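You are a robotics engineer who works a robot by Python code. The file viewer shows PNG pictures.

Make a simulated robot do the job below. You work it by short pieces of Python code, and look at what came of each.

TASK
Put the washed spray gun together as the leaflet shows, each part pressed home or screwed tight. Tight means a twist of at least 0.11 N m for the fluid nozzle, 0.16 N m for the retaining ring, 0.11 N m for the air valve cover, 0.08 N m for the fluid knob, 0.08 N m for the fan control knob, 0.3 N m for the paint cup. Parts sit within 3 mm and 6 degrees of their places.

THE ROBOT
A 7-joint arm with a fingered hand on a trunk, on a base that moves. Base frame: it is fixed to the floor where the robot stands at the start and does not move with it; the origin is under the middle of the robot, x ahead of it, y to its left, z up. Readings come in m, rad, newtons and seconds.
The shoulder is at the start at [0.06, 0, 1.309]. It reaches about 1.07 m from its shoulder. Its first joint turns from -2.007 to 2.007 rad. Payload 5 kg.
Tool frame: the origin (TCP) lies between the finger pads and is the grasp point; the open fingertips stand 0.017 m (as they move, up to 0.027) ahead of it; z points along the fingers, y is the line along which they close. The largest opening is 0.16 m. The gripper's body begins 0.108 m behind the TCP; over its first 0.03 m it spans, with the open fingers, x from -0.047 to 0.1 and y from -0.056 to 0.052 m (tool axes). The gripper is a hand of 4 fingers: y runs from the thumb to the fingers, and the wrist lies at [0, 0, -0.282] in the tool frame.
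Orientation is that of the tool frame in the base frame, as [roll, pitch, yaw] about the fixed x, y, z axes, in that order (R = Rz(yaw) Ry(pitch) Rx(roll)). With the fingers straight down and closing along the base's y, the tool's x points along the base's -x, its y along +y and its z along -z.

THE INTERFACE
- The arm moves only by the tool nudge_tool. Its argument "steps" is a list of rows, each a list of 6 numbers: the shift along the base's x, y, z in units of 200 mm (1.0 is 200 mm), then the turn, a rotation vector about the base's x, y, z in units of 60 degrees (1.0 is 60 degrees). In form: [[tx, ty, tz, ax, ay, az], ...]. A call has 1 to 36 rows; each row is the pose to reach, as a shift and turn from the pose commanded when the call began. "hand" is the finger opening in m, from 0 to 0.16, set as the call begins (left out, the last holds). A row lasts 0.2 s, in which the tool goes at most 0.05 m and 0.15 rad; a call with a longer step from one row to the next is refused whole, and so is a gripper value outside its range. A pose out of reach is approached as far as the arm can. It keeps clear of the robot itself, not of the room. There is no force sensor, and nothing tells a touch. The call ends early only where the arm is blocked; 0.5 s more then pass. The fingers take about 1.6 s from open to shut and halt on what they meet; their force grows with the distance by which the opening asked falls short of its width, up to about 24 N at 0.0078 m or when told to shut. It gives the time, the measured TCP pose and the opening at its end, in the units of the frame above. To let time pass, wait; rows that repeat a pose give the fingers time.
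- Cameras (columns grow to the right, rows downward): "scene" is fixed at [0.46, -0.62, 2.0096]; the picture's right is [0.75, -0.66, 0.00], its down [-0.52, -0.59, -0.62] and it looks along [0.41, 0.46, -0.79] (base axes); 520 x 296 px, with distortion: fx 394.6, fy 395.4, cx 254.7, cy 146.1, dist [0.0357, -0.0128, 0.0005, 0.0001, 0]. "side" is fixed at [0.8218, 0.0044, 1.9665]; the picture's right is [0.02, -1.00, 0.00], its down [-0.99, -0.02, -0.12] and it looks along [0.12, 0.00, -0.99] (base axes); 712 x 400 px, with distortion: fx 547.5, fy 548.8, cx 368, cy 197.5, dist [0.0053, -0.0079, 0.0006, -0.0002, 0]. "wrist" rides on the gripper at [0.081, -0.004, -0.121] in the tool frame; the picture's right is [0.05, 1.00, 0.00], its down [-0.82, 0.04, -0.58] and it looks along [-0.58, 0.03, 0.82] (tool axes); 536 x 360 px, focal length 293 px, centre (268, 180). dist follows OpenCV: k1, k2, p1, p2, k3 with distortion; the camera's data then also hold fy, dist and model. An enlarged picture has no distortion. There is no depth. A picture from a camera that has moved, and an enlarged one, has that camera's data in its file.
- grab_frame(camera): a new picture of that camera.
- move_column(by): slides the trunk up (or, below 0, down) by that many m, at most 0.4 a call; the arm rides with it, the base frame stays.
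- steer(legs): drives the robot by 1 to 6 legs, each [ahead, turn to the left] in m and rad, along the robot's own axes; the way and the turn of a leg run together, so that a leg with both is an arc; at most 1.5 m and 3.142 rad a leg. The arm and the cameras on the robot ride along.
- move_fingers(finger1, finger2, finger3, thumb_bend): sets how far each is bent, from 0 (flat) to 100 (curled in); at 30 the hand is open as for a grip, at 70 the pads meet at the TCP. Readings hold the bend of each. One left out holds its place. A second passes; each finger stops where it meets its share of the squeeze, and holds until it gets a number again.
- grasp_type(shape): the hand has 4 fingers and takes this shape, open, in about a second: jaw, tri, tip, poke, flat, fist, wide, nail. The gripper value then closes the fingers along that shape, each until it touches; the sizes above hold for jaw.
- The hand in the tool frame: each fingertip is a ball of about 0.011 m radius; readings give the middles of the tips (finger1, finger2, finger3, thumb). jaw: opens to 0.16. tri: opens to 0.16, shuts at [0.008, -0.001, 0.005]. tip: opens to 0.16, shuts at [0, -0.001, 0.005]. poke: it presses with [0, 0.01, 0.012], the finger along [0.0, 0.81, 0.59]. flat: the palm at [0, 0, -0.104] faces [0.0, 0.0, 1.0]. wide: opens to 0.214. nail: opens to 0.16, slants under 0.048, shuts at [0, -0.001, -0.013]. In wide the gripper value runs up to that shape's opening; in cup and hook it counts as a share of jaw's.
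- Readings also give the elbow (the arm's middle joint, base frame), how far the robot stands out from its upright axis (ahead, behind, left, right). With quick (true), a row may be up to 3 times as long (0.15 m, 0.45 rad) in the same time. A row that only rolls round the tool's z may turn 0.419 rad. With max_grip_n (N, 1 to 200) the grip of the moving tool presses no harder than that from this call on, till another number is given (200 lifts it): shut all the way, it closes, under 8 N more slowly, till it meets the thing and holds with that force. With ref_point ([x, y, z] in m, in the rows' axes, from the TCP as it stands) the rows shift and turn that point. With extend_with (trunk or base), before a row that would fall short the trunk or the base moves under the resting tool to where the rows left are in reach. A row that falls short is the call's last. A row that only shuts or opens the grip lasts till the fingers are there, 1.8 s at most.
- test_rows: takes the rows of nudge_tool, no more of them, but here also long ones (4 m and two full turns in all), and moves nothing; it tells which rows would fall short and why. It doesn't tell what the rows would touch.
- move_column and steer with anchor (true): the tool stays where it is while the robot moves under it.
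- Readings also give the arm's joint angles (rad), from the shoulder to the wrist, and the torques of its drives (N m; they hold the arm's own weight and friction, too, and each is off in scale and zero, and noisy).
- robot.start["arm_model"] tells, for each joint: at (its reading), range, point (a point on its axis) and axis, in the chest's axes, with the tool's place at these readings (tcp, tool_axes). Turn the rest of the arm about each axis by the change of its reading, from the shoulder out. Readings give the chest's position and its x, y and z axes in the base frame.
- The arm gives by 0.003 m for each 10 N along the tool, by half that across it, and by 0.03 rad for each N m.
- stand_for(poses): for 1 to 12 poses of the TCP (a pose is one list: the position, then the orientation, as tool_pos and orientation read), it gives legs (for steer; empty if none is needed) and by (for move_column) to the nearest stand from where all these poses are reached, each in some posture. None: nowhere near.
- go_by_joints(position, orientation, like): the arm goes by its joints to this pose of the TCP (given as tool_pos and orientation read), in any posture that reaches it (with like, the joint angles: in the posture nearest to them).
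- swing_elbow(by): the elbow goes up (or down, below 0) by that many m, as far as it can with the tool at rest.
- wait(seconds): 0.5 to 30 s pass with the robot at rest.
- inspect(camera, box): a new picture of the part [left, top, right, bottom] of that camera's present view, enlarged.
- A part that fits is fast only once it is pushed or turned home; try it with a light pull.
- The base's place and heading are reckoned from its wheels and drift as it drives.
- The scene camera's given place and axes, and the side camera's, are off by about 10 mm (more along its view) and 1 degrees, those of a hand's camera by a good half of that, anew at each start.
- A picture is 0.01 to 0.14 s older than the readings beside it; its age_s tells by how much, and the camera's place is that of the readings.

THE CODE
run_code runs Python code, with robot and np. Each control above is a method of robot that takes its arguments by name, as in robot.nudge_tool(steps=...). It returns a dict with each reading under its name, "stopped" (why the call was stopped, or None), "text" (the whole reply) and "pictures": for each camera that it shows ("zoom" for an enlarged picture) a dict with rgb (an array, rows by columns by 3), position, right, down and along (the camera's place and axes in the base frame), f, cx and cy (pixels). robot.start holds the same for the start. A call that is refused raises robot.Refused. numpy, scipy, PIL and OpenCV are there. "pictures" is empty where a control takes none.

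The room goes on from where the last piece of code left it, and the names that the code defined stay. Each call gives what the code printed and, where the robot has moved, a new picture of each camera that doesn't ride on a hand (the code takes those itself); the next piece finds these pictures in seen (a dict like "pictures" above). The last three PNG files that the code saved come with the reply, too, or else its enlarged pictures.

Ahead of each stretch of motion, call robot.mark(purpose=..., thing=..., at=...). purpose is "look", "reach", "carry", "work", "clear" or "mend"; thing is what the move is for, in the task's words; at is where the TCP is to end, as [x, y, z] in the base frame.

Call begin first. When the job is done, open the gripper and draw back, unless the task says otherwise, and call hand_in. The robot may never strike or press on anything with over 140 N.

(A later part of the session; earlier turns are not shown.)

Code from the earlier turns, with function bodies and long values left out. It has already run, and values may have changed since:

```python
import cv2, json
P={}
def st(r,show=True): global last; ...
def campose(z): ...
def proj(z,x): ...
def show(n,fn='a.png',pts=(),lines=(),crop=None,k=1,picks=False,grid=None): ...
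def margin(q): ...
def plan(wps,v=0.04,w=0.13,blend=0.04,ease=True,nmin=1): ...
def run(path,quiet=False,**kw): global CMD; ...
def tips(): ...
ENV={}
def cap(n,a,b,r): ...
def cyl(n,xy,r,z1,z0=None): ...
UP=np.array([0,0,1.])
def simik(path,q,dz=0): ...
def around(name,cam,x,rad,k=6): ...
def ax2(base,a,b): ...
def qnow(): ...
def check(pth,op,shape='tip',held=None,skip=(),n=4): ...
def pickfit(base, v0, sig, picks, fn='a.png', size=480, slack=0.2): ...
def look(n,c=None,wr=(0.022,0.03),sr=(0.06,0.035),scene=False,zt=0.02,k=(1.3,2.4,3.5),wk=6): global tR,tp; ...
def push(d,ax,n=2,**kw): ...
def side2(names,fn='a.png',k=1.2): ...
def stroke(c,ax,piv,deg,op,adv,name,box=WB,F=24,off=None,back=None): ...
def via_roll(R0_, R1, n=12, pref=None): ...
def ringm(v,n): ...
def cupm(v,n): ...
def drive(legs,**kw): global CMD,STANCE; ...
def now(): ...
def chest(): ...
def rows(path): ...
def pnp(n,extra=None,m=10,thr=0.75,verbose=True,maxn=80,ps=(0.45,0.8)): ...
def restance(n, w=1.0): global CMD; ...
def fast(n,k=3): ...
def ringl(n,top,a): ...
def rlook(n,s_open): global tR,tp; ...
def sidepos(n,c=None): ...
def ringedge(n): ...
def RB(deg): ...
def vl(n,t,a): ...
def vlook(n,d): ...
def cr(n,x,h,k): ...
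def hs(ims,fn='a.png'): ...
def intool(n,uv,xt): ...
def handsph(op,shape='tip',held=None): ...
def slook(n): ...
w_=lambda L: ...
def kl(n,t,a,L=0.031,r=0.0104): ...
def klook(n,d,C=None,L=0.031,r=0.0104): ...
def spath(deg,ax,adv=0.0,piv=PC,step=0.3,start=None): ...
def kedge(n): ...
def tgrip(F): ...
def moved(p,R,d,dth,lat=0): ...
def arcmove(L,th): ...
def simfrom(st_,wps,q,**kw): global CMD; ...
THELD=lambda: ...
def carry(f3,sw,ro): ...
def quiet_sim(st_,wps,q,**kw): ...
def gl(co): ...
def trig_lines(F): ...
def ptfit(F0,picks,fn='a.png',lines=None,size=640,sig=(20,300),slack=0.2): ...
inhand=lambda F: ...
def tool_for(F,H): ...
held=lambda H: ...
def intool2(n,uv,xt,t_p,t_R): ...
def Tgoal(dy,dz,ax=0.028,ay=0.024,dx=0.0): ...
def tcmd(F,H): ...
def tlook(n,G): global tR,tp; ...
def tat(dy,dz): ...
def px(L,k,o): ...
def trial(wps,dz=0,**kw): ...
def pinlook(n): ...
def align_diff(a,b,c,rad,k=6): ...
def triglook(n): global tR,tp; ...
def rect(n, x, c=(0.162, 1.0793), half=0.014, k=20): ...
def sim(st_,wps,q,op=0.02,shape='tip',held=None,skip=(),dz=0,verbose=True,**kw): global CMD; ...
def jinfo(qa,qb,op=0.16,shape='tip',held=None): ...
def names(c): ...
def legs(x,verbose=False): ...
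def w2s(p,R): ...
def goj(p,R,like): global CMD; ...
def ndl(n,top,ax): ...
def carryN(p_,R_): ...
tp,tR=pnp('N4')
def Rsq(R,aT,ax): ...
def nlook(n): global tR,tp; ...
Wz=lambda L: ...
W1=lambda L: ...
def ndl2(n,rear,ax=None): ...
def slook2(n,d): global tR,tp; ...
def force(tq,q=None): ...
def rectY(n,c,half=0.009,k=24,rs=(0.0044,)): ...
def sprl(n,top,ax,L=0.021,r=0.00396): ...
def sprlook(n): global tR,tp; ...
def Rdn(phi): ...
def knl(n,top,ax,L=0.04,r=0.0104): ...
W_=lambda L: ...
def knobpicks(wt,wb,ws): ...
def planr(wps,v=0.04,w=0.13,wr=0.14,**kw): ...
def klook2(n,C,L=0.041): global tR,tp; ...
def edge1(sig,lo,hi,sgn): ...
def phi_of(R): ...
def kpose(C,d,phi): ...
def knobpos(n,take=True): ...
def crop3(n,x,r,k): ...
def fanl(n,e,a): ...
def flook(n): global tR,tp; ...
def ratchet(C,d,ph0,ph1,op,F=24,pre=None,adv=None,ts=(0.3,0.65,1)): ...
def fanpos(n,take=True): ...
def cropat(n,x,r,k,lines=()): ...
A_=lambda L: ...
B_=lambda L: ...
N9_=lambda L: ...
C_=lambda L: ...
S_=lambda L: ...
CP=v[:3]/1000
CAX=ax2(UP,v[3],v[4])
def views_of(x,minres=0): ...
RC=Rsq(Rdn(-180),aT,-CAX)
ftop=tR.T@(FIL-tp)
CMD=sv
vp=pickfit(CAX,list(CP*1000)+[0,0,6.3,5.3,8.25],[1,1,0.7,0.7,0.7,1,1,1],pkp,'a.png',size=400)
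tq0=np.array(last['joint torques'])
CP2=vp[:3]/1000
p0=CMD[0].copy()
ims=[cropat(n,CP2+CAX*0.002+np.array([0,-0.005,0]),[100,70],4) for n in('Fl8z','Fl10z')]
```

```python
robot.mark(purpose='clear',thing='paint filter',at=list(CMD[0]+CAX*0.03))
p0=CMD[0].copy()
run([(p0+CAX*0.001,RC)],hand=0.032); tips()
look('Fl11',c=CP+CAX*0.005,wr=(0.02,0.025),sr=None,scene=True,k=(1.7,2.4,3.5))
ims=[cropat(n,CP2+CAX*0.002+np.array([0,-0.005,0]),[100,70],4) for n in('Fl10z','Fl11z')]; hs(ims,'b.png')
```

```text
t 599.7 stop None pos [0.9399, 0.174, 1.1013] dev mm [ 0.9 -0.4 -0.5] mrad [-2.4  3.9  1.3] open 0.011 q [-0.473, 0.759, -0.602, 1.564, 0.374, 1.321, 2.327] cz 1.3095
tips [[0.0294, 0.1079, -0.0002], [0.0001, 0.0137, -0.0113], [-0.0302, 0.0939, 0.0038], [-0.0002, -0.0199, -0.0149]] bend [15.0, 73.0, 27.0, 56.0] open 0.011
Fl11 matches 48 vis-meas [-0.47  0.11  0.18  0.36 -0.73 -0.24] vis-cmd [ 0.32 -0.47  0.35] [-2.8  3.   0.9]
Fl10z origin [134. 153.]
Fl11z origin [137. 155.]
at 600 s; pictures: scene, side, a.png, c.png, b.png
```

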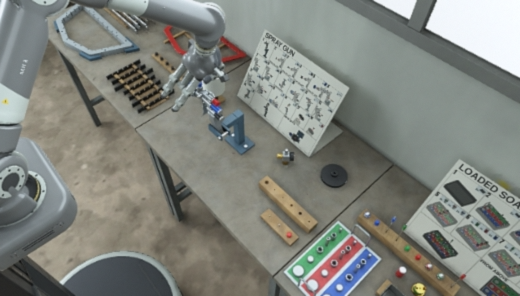

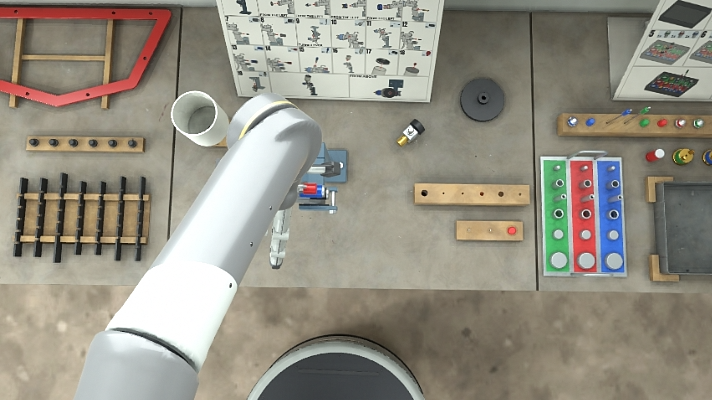

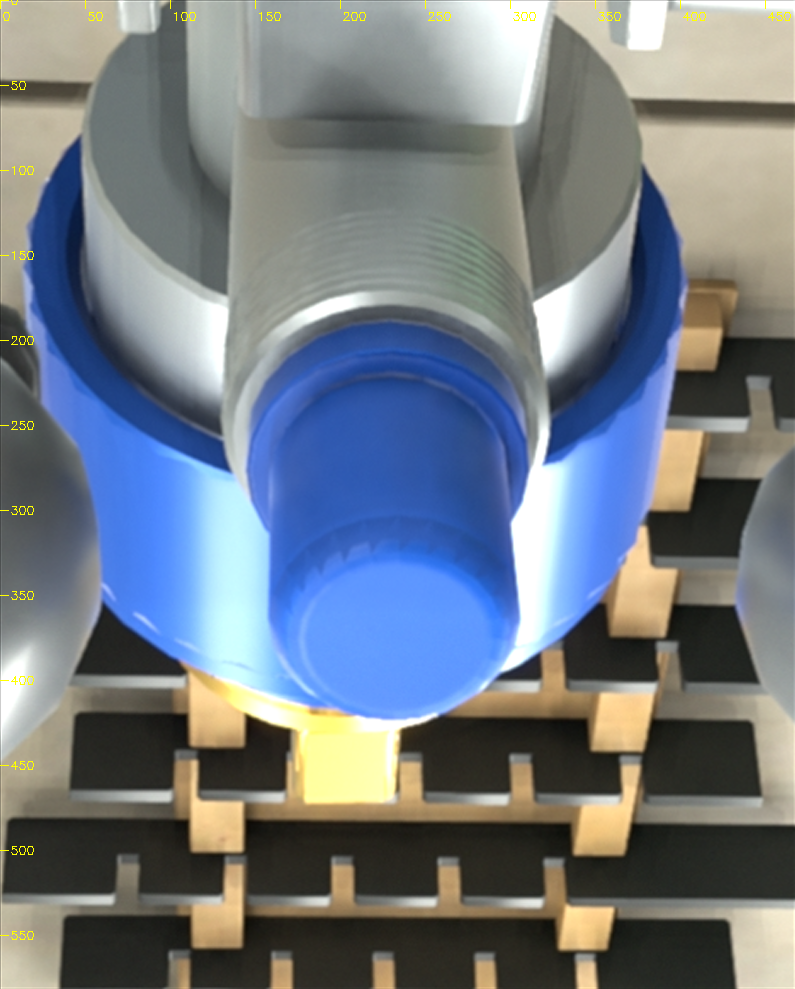

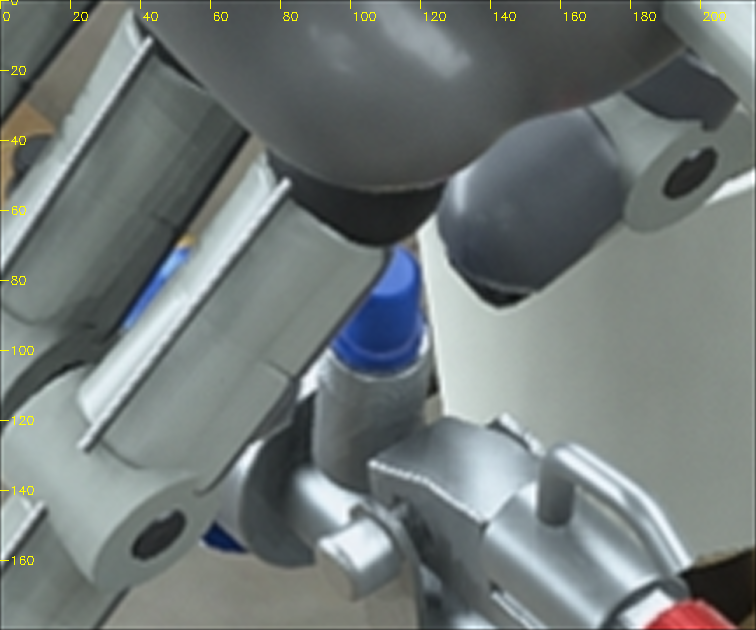

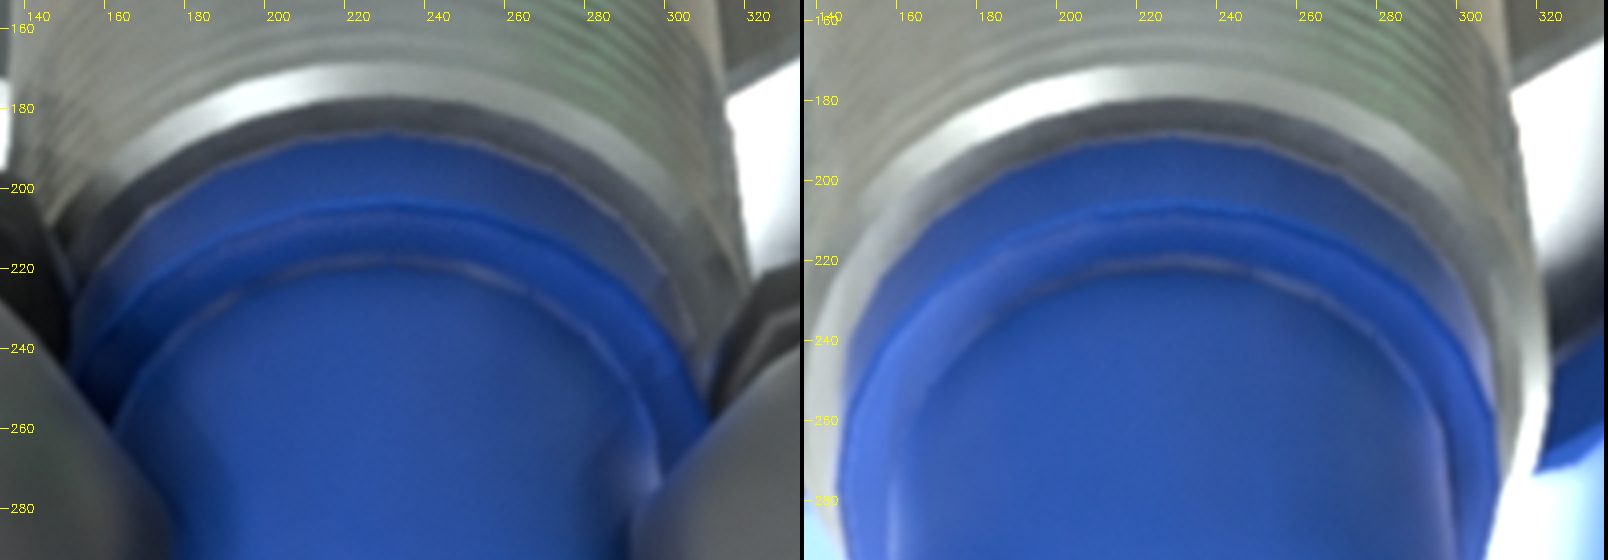

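```python
cap('filter_in',CP,CP+CAX*0.010,0.0073)
x=np.array([1.1003,0.3355,0.85]); o=[]
for n,z in P.items():
    try:
        if z['cam']!='wrist' or z['rgb'].shape[1]<1500: continue
        p,R=campose(z); c=(x-p)@R; uv=proj(n,x)
        if c[2]>0 and 40<uv[0]<1030 and 40<uv[1]<680: o.append((n,np.degrees(np.arcsin((p-x)[2]/np.linalg.norm(p-x))).round(),np.linalg.norm(p-x).round(2)))
    except Exception as e: pass
o.sort(key=lambda a:a[1]); print([(a,int(b),float(c)) for a,b,c in o[:40]])
ims=[]
for n,_,D in o[:6]:
    ims.append(cv2.resize(cropat(n,x+[0,0,0.03],[0.075*586/D,0.11*586/D],2),(320,470)))
hs(ims,'a.png')
```

```text
[('K4', 23, 0.53), ('V5', 24, 0.55), ('K5', 24, 0.51), ('K6', 24, 0.51), ('K8', 24, 0.51), ('V6', 25, 0.53), ('V7', 25, 0.52), ('V9', 25, 0.51), ('N6', 25, 0.61), ('V8', 26, 0.5), ('V10', 26, 0.5), ('V11', 26, 0.5), ('V12', 26, 0.51), ('N7', 26, 0.59), ('N8', 27, 0.56), ('K10', 28, 0.51), ('N5', 28, 0.66), ('P10', 30, 0.51), ('P7', 31, 0.51), ('P8', 31, 0.5), ('P9', 31, 0.49), ('S5', 33, 0.53), ('S8', 33, 0.53), ('N16', 33, 0.53), ('S6', 34, 0.52), ('N9', 34, 0.51), ('N11', 34, 0.52), ('N12', 34, 0.52), ('N13', 35, 0.51), ('N14', 35, 0.51), ('N15', 35, 0.51), ('Fl5', 49, 0.48), ('Fl6', 49, 0.48), ('Fl7', 49, 0.48), ('Fl8', 49, 0.48), ('Fl9', 49, 0.48), ('Fl10', 49, 0.48), ('Fl11', 49, 0.47), ('Fl4', 51, 0.51)]
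K4 origin [558. 392.]
V5 origin [643. 392.]
K5 origin [535. 397.]
K6 origin [534. 405.]
K8 origin [517. 401.]
V6 origin [613. 423.]
at 600 s; pictures: a.png
```

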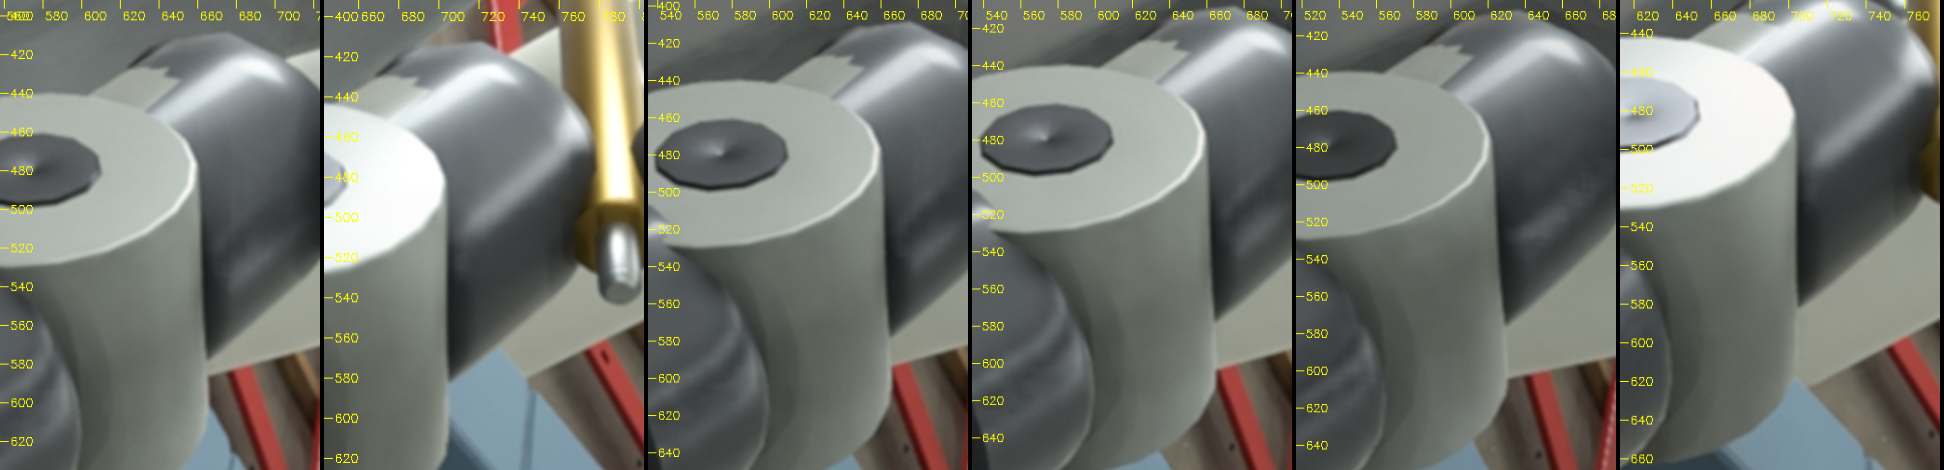

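```python
around('Cu0','wrist',np.array([1.1003,0.3355,0.88]),[0.09,0.11],6); show('Cu0','b.png',k=1.1,grid=50)
ims=[]
for n in ['N6','N5','P10','S5','N16','N9']:
    D=np.linalg.norm(campose(n)[0]-x); ims.append(cv2.resize(cropat(n,x+[0,0,0.03],[0.075*879/D,0.11*879/D],2),(320,470)))
hs(ims,'a.png')
ims=[]
for n in ['SA','SC','CB','CC','C1','C4']:
    try:
        z=P[n]; D=np.linalg.norm(campose(n)[0]-x); ims.append(cv2.resize(cropat(n,x+[0,0,0.03],[0.085*z['f']*z['s']/D,0.1*z['f']*z['s']/D],2),(320,376)))
    except Exception as e: print(n,e)
hs(ims,'c.png')
print([(n,P[n]['cam'],P[n]['s'],P[n]['rgb'].shape) for n in ['N6','S5','SA','CB']])
```

```text
N6 origin [594. 330.]
N5 origin [764. 177.]
P10 origin [788. 363.]
S5 origin [817. 367.]
N16 origin [808. 378.]
N9 origin [812. 397.]
SA origin [ -17. -101.]
SC origin [ 43. 229.]
CB origin [-131. -436.]
CC origin [19. 26.]
C1 origin [ 416. -113.]
C4 origin [ 440. -243.]
[('N6', 'wrist', 1, (1080, 1608, 3)), ('S5', 'wrist', 1, (1080, 1608, 3)), ('SA', 'side', 1, (1170, 1110, 3)), ('CB', 'scene', 1, (720, 840, 3))]
at 600 s; pictures: b.png, a.png, c.png
```

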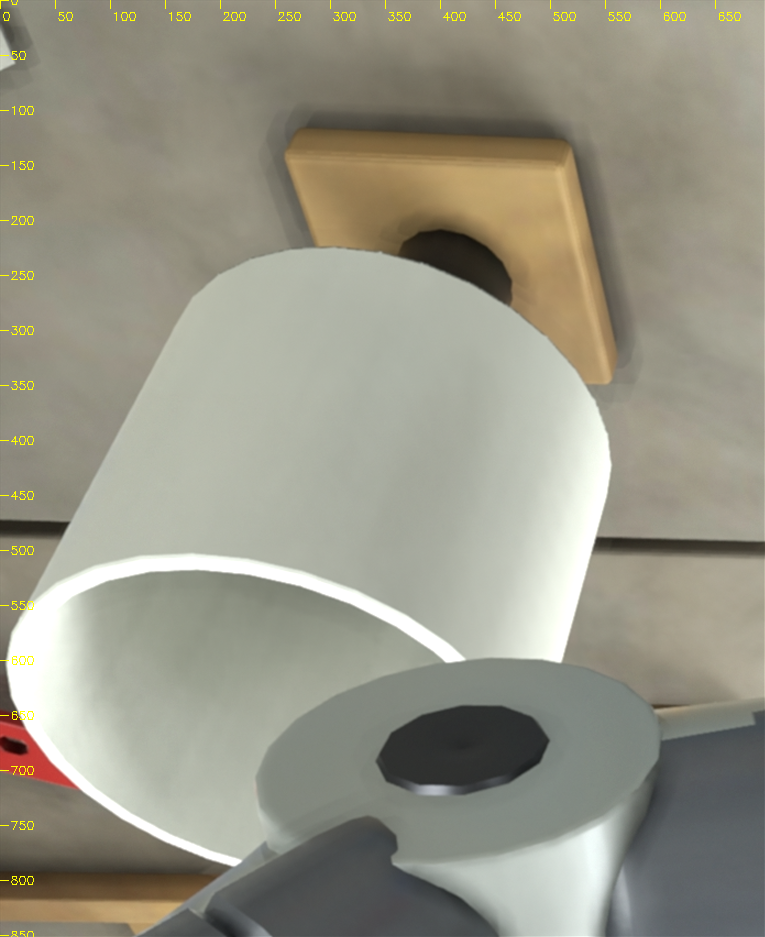

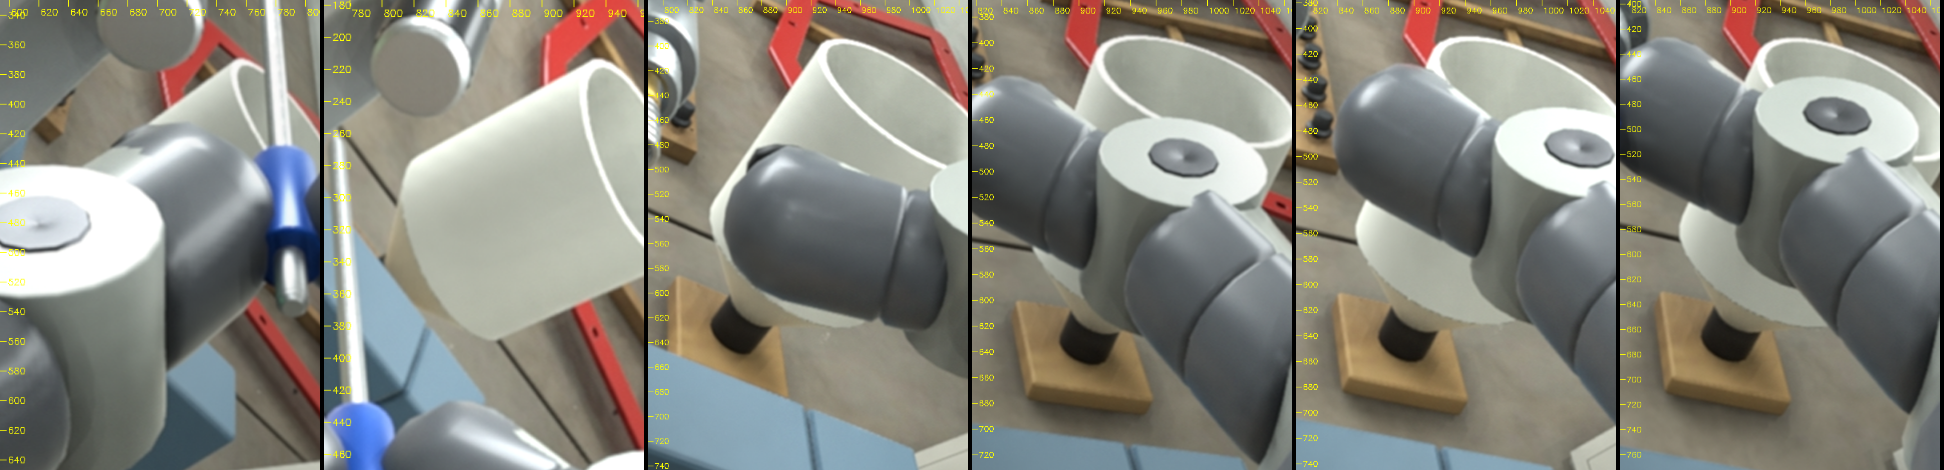

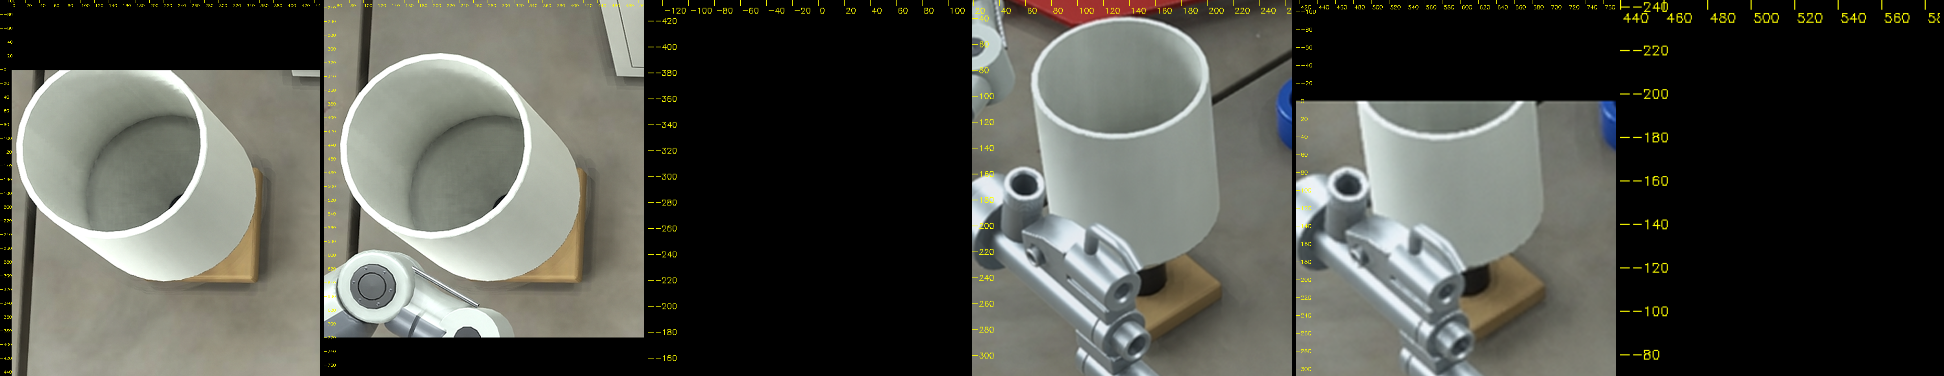

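```python
show('N16','a.png',crop=(820,380,1060,710),k=3,grid=20)
show('SC','b.png',crop=(50,290,500,700),k=2,grid=20)
show('CC','c.png',crop=(50,30,230,290),k=3.6,grid=20)
```

```text
at 600 s; pictures: a.png, b.png, c.png
```

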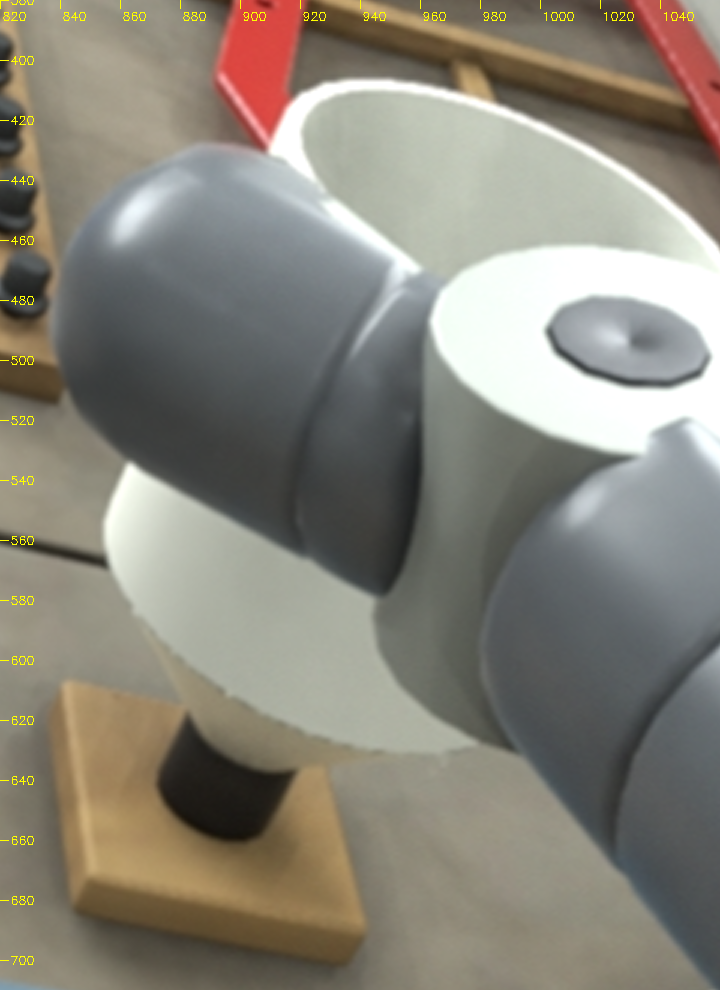

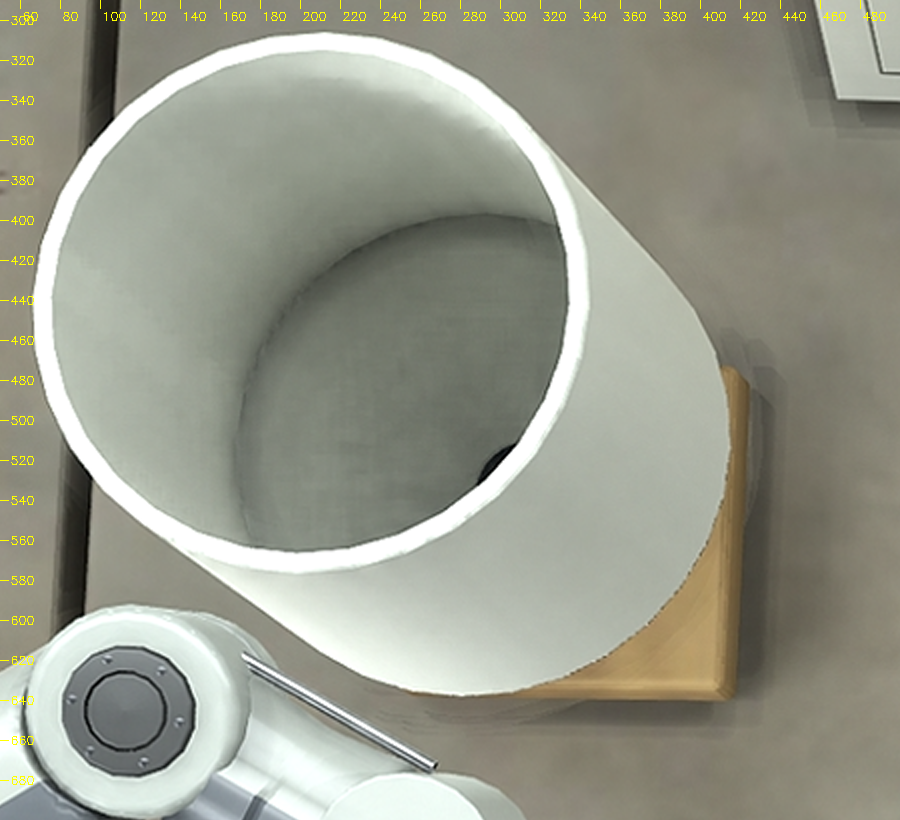

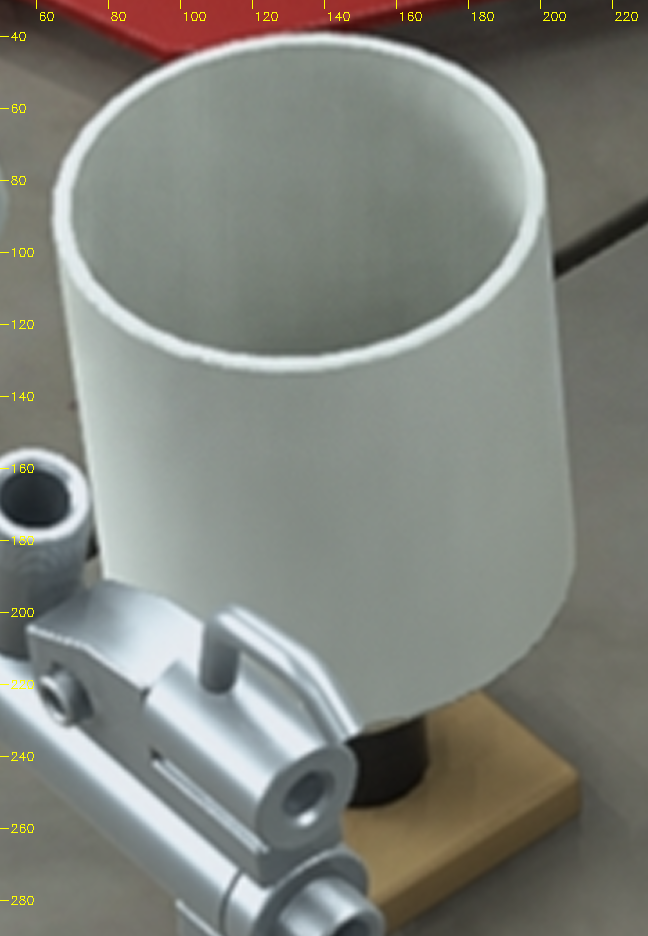

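```python
oN=(820,380); oS=(50,290); oC=(50,30)
rimo=lambda v:('a',0,v[5]); rimi=lambda v:('a',0,v[6]); sh=lambda v:('a',v[7],v[5]); nk=lambda v:('a',v[9],v[8]); nt=lambda v:('a',v[10],v[8]+0.5)
pkc={'Cu0':(1.1,[(rimo,[(8,660),(190,553),(350,582),(110,813),(60,580)]),(rimi,[(190,571),(350,598),(440,655)]),(sh,[(330,247),(230,268),(520,310),(610,460)]),(nk,[(440,229),(410,241),(490,246),(512,285)])]),
 'N16':(1,[(rimo,px([(380,79),(300,95),(560,128),(680,205)],3,oN)),(sh,px([(104,530),(135,610),(228,692),(410,753)],3,oN)),(nk,px([(158,782),(185,825),(232,841),(262,832)],3,oN)),(nt,px([(195,728),(230,761),(285,773)],3,oN))]),
 'SC':(1,[(rimo,px([(33,310),(320,32),(588,290),(300,573),(120,115),(505,490)],2,oS)),(rimi,px([(52,310),(320,51),(569,290),(300,552)],2,oS)),(sh,px([(730,440),(650,622),(465,696)],2,oS))]),
 'CC':(1,[(rimo,px([(52,215),(315,31),(546,190),(285,371)],3.6,oC)),(sh,px([(575,560),(520,660),(430,712)],3.6,oC)),(nk,px([(428,760),(405,793),(365,806)],3.6,oC))])}
vc=pickfit(UP,[1100,335.5,956,0,0,44,41,90,12,145,125],[5,5,5,15,15,3,3,20,3,10,10],pkc,'a.png',size=440,slack=0.5)
```

```text
fit [1099.98  334.68  957.46   -2.79   -5.52   43.93   40.56   89.83   12.13  145.8   125.7 ] sd [0.31 0.47 0.4  1.41 1.99 0.08 0.12 0.35 0.17 0.52 0.49] slack [ 0.1  -0.23  0.1  -0.1  -0.49 -0.04  0.07 -0.28] 
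 res [-0.5 -0.1  3.4  1.4  1.2 -2.6  2.3 -1.5 -1.1 -0.1  1.4 -2.2  0.3 -0.5  1.1  0.1 -0.6 -0.4  0.2  0.   0.3  0.1 -0.4 -0.4 -0.3 -0.2 -0.6 -0.1 -0.1 -0.1  0.2
 -0.2 -0.  -1.1 -0.  -0.8 -0.1  1.   0.7  0.  -0.1  0.6  0.5 -0.1  0.3 -0.3 -0.1  0.   0.1  0.2  0.5  0.5 -0.6 -0.8]
at 600 s; pictures: a.png
```

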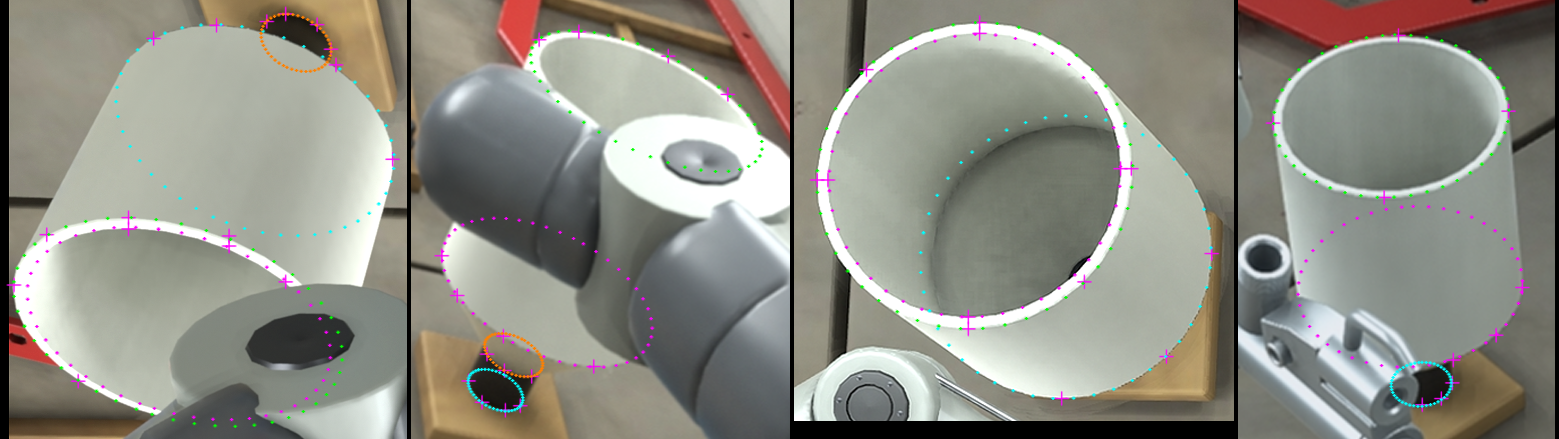

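```python
CUP=vc[:3]/1000; CUPAX=UP.copy()
CP=np.array([0.9413,0.1767,1.1040])
def Rc(phi): return Rsq(Rdn(phi),np.array([0,0,1.]),-CAX)
RIM=CP+CAX*0.136
def chain(poses,q,d,dth,dz,n=6):
    out=[]; prev=None
    for nm,p,R in poses:
        seq=[(p,R)] if prev is None else [(prev[0]*(1-t)+p*t,via_roll(prev[1],R,pref=prev[2])[0](t)) for t in np.linspace(0,1,n+1)[1:]]
        qs,e=simik([moved(a,b,d,dth) for a,b in seq],q,dz); q=qs[-1]; out.append((nm,q,e.max(),np.array([margin(a) for a in qs]).min(0))); prev=(p,R,None)
    return out
poses=[('a',CP+CAX*0.1+[0.15,0,0],Rdn(-180)),('b',CUP+UP*0.1,Rdn(-60)),('pick',CUP-UP*0.028,Rdn(30)),('lift',CUP+UP*0.2,Rdn(60)),('pre',RIM+CAX*0.03,Rc(90)),('on',RIM-CAX*0.028,Rc(90)),('on2',RIM-CAX*0.028,Rc(-60)),('on3',RIM-CAX*0.028,Rc(-200)),('lidup',np.array([1.15,-0.2,1.05]),Rdn(-180)),('lid',np.array([1.184,-0.243,0.815]),Rdn(-180)),('vent',np.array([0.8995,-0.3,0.815]),Rdn(-180)),('top',RIM+CAX*0.06,Rc(-180))]
for d,dz in[(0.13,0),(0.17,0),(0.21,0),(0.17,0.06),(0.17,-0.08)]:
    print('d',d,'dz',dz)
    for nm,q,e,m in chain(poses,qnow(),d,0,dz):
        if nm in('pick','pre','on','on3','lid','vent','top'): print('   ',nm,q.round(2),round(e,4),m[:6].min().round(2),m[:6].argmin())
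```

```text
d 0.13 dz 0
    pick [-0.31  1.09  0.17  1.26 -0.46  0.94 -0.26] 0.0 1.22 1
    pre [ 0.5   0.17  0.53  1.91 -0.17  1.29 -2.02] 0.0 0.49 1
    on [ 0.46  0.24  0.54  1.98 -0.14  1.11 -1.93] 0.0001 0.5 1
    on3 [-0.14  0.21 -0.14  1.98  0.03  1.15  2.96] 0.0 0.53 1
    lid [ 0.37  1.62 -0.1   0.43 -0.23  1.28  2.32] 0.0323 0.21 3
    vent [ 0.7   1.13 -0.02  1.58 -0.08  0.5   2.24] 0.0001 0.59 3
    top [ 0.21  0.13  0.19  1.86 -0.15  1.4   2.6 ] 0.0001 0.44 1
d 0.17 dz 0
    pick [-0.32  1.01  0.17  1.43 -0.44  0.84 -0.18] 0.0 1.1 3
    pre [ 0.51  0.06  0.51  2.03 -0.1   1.28 -2.08] 0.0 0.37 1
    on [ 0.47  0.14  0.52  2.1  -0.06  1.09 -1.99] 0.0 0.39 1
    on3 [0.07 0.12 0.09 2.1  0.01 1.1  3.  ] 0.0006 0.44 1
    lid [ 0.42  1.55 -0.05  0.6  -0.26  1.17  2.35] 0.0001 0.56 3
    vent [ 0.78  1.1   0.02  1.69 -0.14  0.42  2.28] 0.0 0.88 3
    top [ 0.34  0.03  0.31  1.98 -0.12  1.38  2.58] 0.0001 0.34 1
d 0.21 dz 0
    pick [-0.34  0.94  0.16  1.58 -0.42  0.74 -0.11] 0.0 0.95 3
    pre [ 0.47 -0.05  0.43  2.14 -0.04  1.28 -2.14] 0.0 0.26 1
    on [ 0.44  0.03  0.46  2.22  0.01  1.08 -2.05] 0.0 0.28 1
    on3 [0.33 0.03 0.36 2.22 0.02 1.08 3.  ] 0.001 0.34 1
    lid [ 0.51  1.4   0.12  0.92 -0.42  0.96  2.49] 0.0 0.89 3
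    vent [ 0.9   1.07  0.1   1.78 -0.39  0.35  2.46] 0.0 0.78 3
    top [ 0.71 -0.09  0.64  2.09 -0.06  1.4   2.51] 0.0 0.22 1
d 0.17 dz 0.06
    pick [-0.31  1.13  0.19  1.38 -0.48  0.76 -0.13] 0.0 1.11 3
    pre [ 0.68  0.17  0.71  2.11 -0.1   1.08 -1.98] 0.0 0.46 3
    on [ 0.61  0.28  0.69  2.16 -0.12  0.89 -1.85] 0.0 0.4 3
    on3 [-0.12  0.22 -0.12  2.16  0.15  0.94  2.95] 0.0 0.4 3
    lid [ 0.4   1.79 -0.21  0.27 -0.12  1.28  2.3 ] 0.0043 0.24 3
    vent [ 0.72  1.24 -0.05  1.59  0.06  0.37  2.14] 0.0001 0.74 3
    top [ 0.12  0.09  0.09  2.07 -0.04  1.2   2.6 ] 0.0001 0.4 3
d 0.17 dz -0.08
    pick [-0.35  0.87  0.13  1.46 -0.39  0.96 -0.27] 0.0 1.03 1
    pre [ 0.3  -0.01  0.28  1.88 -0.18  1.54 -2.14] 0.0 0.3 1
    on [ 0.28  0.03  0.3   1.99 -0.11  1.35 -2.07] 0.0 0.31 1
    on3 [ 0.19  0.03  0.21  1.99 -0.1   1.35  2.99] 0.0 0.34 1
    lid [ 0.45  1.35  0.05  0.79 -0.38  1.18  2.39] 0.0001 0.76 3
    vent [ 0.83  0.92  0.08  1.78 -0.28  0.53  2.34] 0.0001 0.79 3
    top [ 0.5  -0.02  0.45  1.82 -0.22  1.64  2.52] 0.0001 0.29 1
at 600 s; pictures: none, as the robot has not moved
```

```python
ENV.pop('cup'); cyl('cup',CUP,0.044,CUP[2])
p0=CMD[0].copy()
f_,roll=via_roll(CMD[1],Rdn(-70),pref=-2); print(np.degrees(roll))
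pA=np.array([0.930,0.339,1.135])
pth=plan([(p0+CAX*0.035,f_(0,0)),(p0+CAX*0.06+[0,0.05,0],f_(0.4,0.35)),(pA,f_(1))],w=0.14,blend=0.025)
ok=check(pth,0.032,'nail',skip=('cupport',))
if ok:
    robot.mark(purpose='reach',thing='paint cup',at=list(CUP-UP*0.015))
    run(pth)
    drive([[0.17,0]])
    st(robot.grasp_type(shape='jaw'),False)
    fast('Cu1'); tp,tR=pnp('Cu1',m=16,ps=(3,8)); show('Cu1','a.png',k=0.7)
```

```text
-109.22939791759156
16 every row is in reach ik 0.0 minmargin [1.35 0.96 1.95 1.   2.52 1.49 0.68] qend [-0.6   0.7  -0.25  1.43 -0.15  1.22  1.17]
   [('filter_in', 'thumb', 0, 14), ('hook', 'f1', 9, 20), ('fanb', 'thumb', 0, 32), ('trig_in', 'thumb', 0, 35)]
t 603.8 stop None pos [0.9307, 0.335, 1.1353] dev mm [-0.1 -0.7  0.3] mrad [-1.6  2.6  1.8] open 0.0325 q [-0.602, 0.7, -0.255, 1.421, -0.154, 1.236, 1.166] cz 1.3096
 None [0.4653, 0.0808, -0.028]
t 605.8 stop None pos [1.105, 0.3296, 1.1359] dev mm [-0.1 -0.7  0.3] mrad [-0.2 -1.1  1.4] open 0.0325 q [-0.604, 0.698, -0.255, 1.424, -0.152, 1.227, 1.171] cz 1.309
Cu1 matches 80 vis-meas [-0.75  2.13 -0.73  0.23  1.2   3.91] vis-cmd [-0.84  1.65 -0.76] [-1.2 -0.4  4.8]
at 607 s; pictures: scene, side, z.png, a.png
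```

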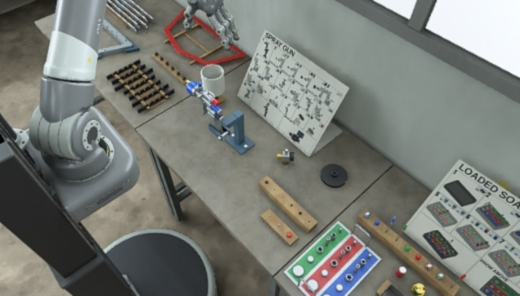

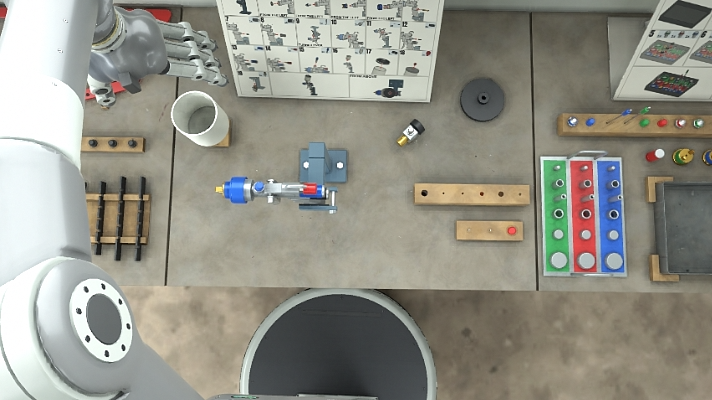

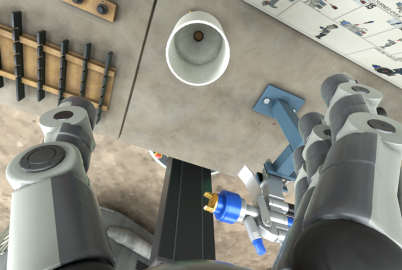

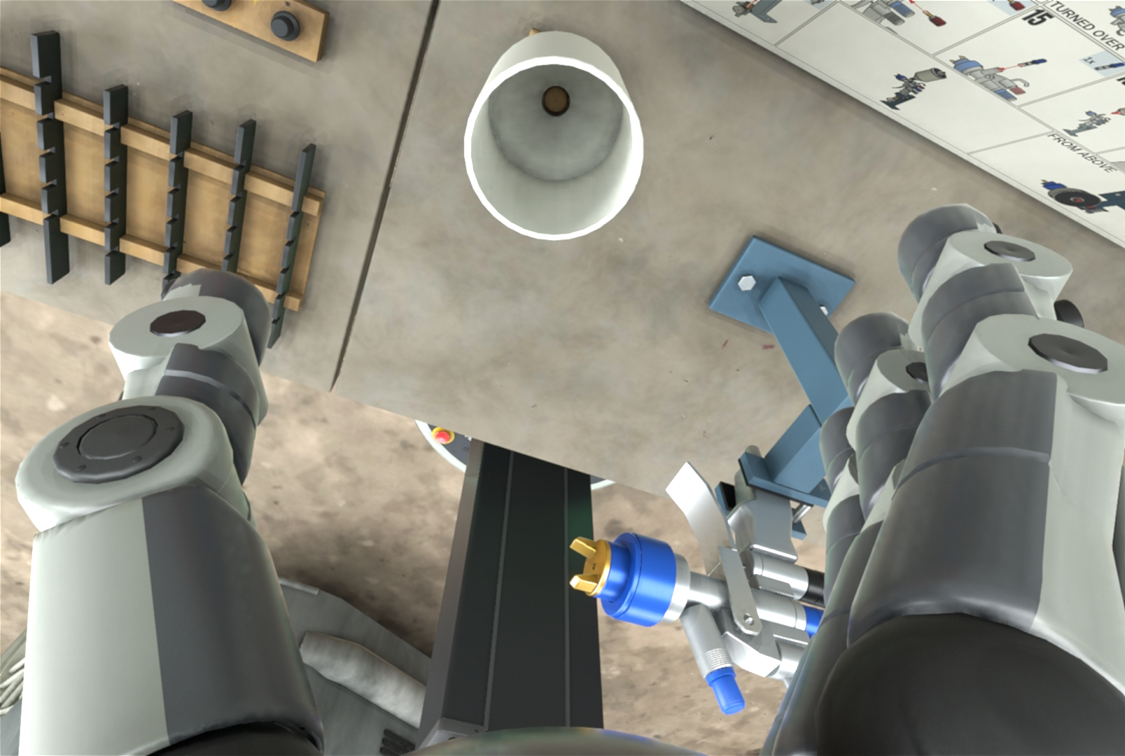

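```python
restance('Cu1')
around('Cu1z','wrist',CUP-UP*0.03,[0.06,0.065],6); show('Cu1z','a.png',k=1.2,grid=50)
around('Cu1p','wrist',CP-CAX*0.008,[0.03,0.04],6); show('Cu1p','b.png',k=1.8,grid=50)
around('Cu1s','side',CP,[0.03,0.025],6); show('Cu1s','c.png',k=4,grid=20)
```

```text
ST [0.3093 4.8711 7.8147]
at 607 s; pictures: a.png, b.png, c.png
```

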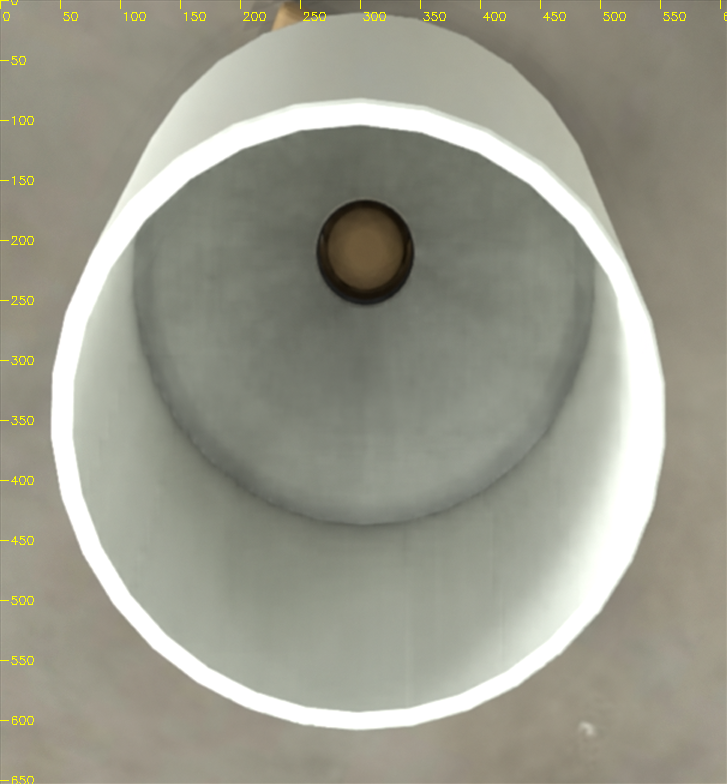

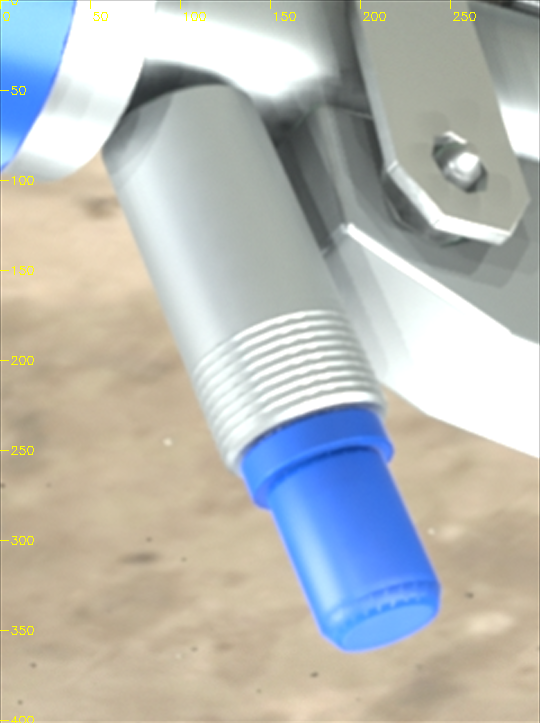

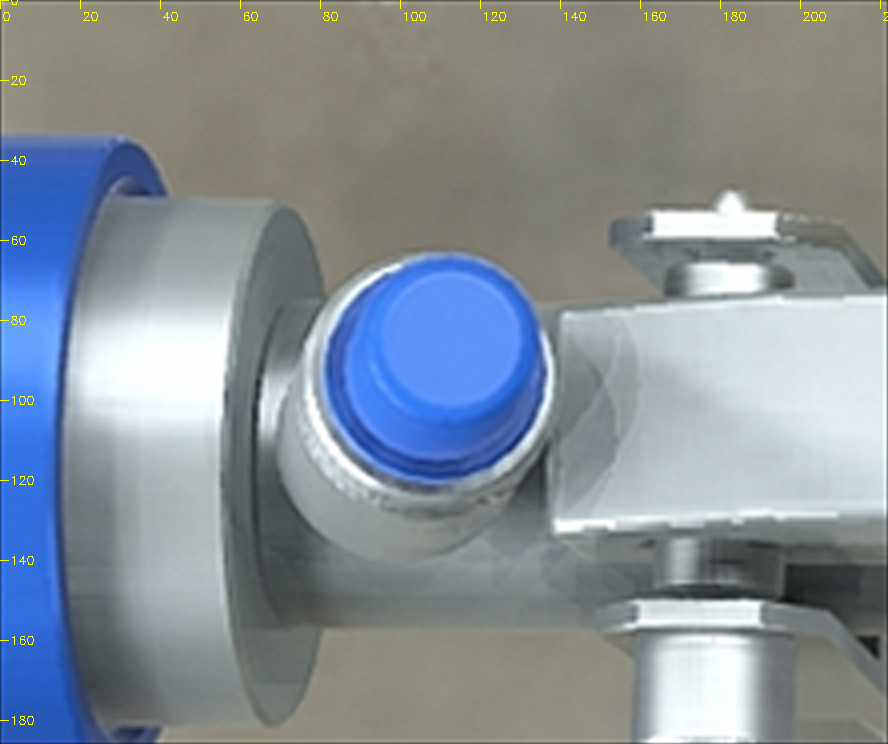

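```python
hole=lambda v:('a',v[10],v[11]); ish=lambda v:('a',v[7],v[6])
pkc['Cu1z']=(1.2,[(rimo,[(51,420),(665,410),(360,730),(150,648),(570,645)]),(lambda v:('a',1,v[5]),[(362,98),(230,130),(495,128)]),(rimi,[(360,125),(73,410),(240,150),(480,152),(360,712)]),(sh,[(365,13),(180,98),(550,103)]),(hole,[(365,200),(317,252),(414,252),(366,305)]),(ish,[(366,525),(134,290),(594,290)])])
vc=pickfit(UP,[1100,335,957,0,0,44,41,90,12,146,126,9],[5,5,5,15,15,3,3,20,3,10,10,3],pkc,'a.png',size=340,slack=0.5)
pkq={'Cu1p':(1.8,[(('s',1,30,8.5),[(104,160),(190,365),(255,112),(335,305)]),(('s',-3,-14,6.0),[(274,512),(316,617),(385,458),(437,575)]),(('a',0,7.3),[(300,420),(255,445),(360,407)]),(('a',-16,4.54),[(355,651),(400,640),(434,610)])]),
 'Cu1s':(4,[(('a',-16,4.54),[(381,337),(518,337),(450,272),(450,403)]),(('a',-2.5,7.3),[(326,370),(435,482),(360,452)]),(('a',0.6,8.5),[(303,370),(432,497),(556,372)]),(('a',-14.6,6.0),[(450,252),(541,337)])]),
 'Fl11z':(1.7,[(('a',-16,4.54),[(299,640),(488,630),(393,553)]),(('a',-14.6,6.0),[(395,719),(268,615),(521,615)]),(('a',0,7.3),[(393,322),(247,465),(529,465)]),(('s',1,30,8.5),[(222,410),(235,150),(550,420),(520,160)])])}
vq=pickfit(CAX,list(CP*1000)+[0,0],[3,3,3,15,15],pkq,'b.png',size=440,slack=0.4)
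print(ax2(CAX,vq[3],vq[4]))
```

```text
fit [1100.46  335.27  956.78    1.34   -0.16   43.97   40.86   89.44   12.16  144.88  124.76    9.3 ] sd [0.14 0.17 0.23 0.72 0.81 0.05 0.05 0.22 0.17 0.37 0.39 0.09] slack [ 0.12 -0.24  0.08 -0.2  -0.23  0.19  0.01 -0.24  0.   -0.12] 
 res [-0.6  0.4  4.5  2.8  0.9 -3.3  2.3 -1.4 -1.  -0.3  1.7 -2.1  0.2 -0.6  1.  -0.1  0.2  0.1  1.2  0.9  0.3  0.2 -0.1 -0.3 -0.4  0.1 -0.3 -0.   0.2  0.4  0.5
 -0.2 -0.1 -0.7  0.3 -0.8  0.6  0.1 -0.1 -0.4 -0.6 -0.  -0.1 -0.6  0.3  0.1 -0.2  0.4  0.1  0.2  0.6  0.6 -0.6 -0.8  0.  -1.4 -0.6  1.7 -0.8 -0.4 -3.4  2.4
 -0.  -0.1  0.4  1.1  0.2  0.1  0.4  0.7 -0.7 -0.3  0.   1.  -0.1 -0.2  0.1]
fit [ 941.68  176.38 1104.72    4.71   -5.32] sd [0.14 0.16 0.16 1.33 4.  ] slack [ 0.01 -0.02 -0.41  0.47 -0.04 -0.04] 
 res [ 2.   3.1 -1.6 -5.3 -0.9 -0.1  0.5  0.6  2.5  2.9  2.1  4.2  4.2  1.3 -0.5 -0.6 -0.5 -1.1 -0.8  1.1  0.6 -0.4 -1.2 -1.3 -0.2 -0.  -0.5 -1.8  1.   2.6 -0.6
  0.5  1.   0.2  1.3 -0.5  0.2 -0.8 -0.2]
[ 0.0077 -0.2589  0.9659]
at 607 s; pictures: a.png, b.png
```

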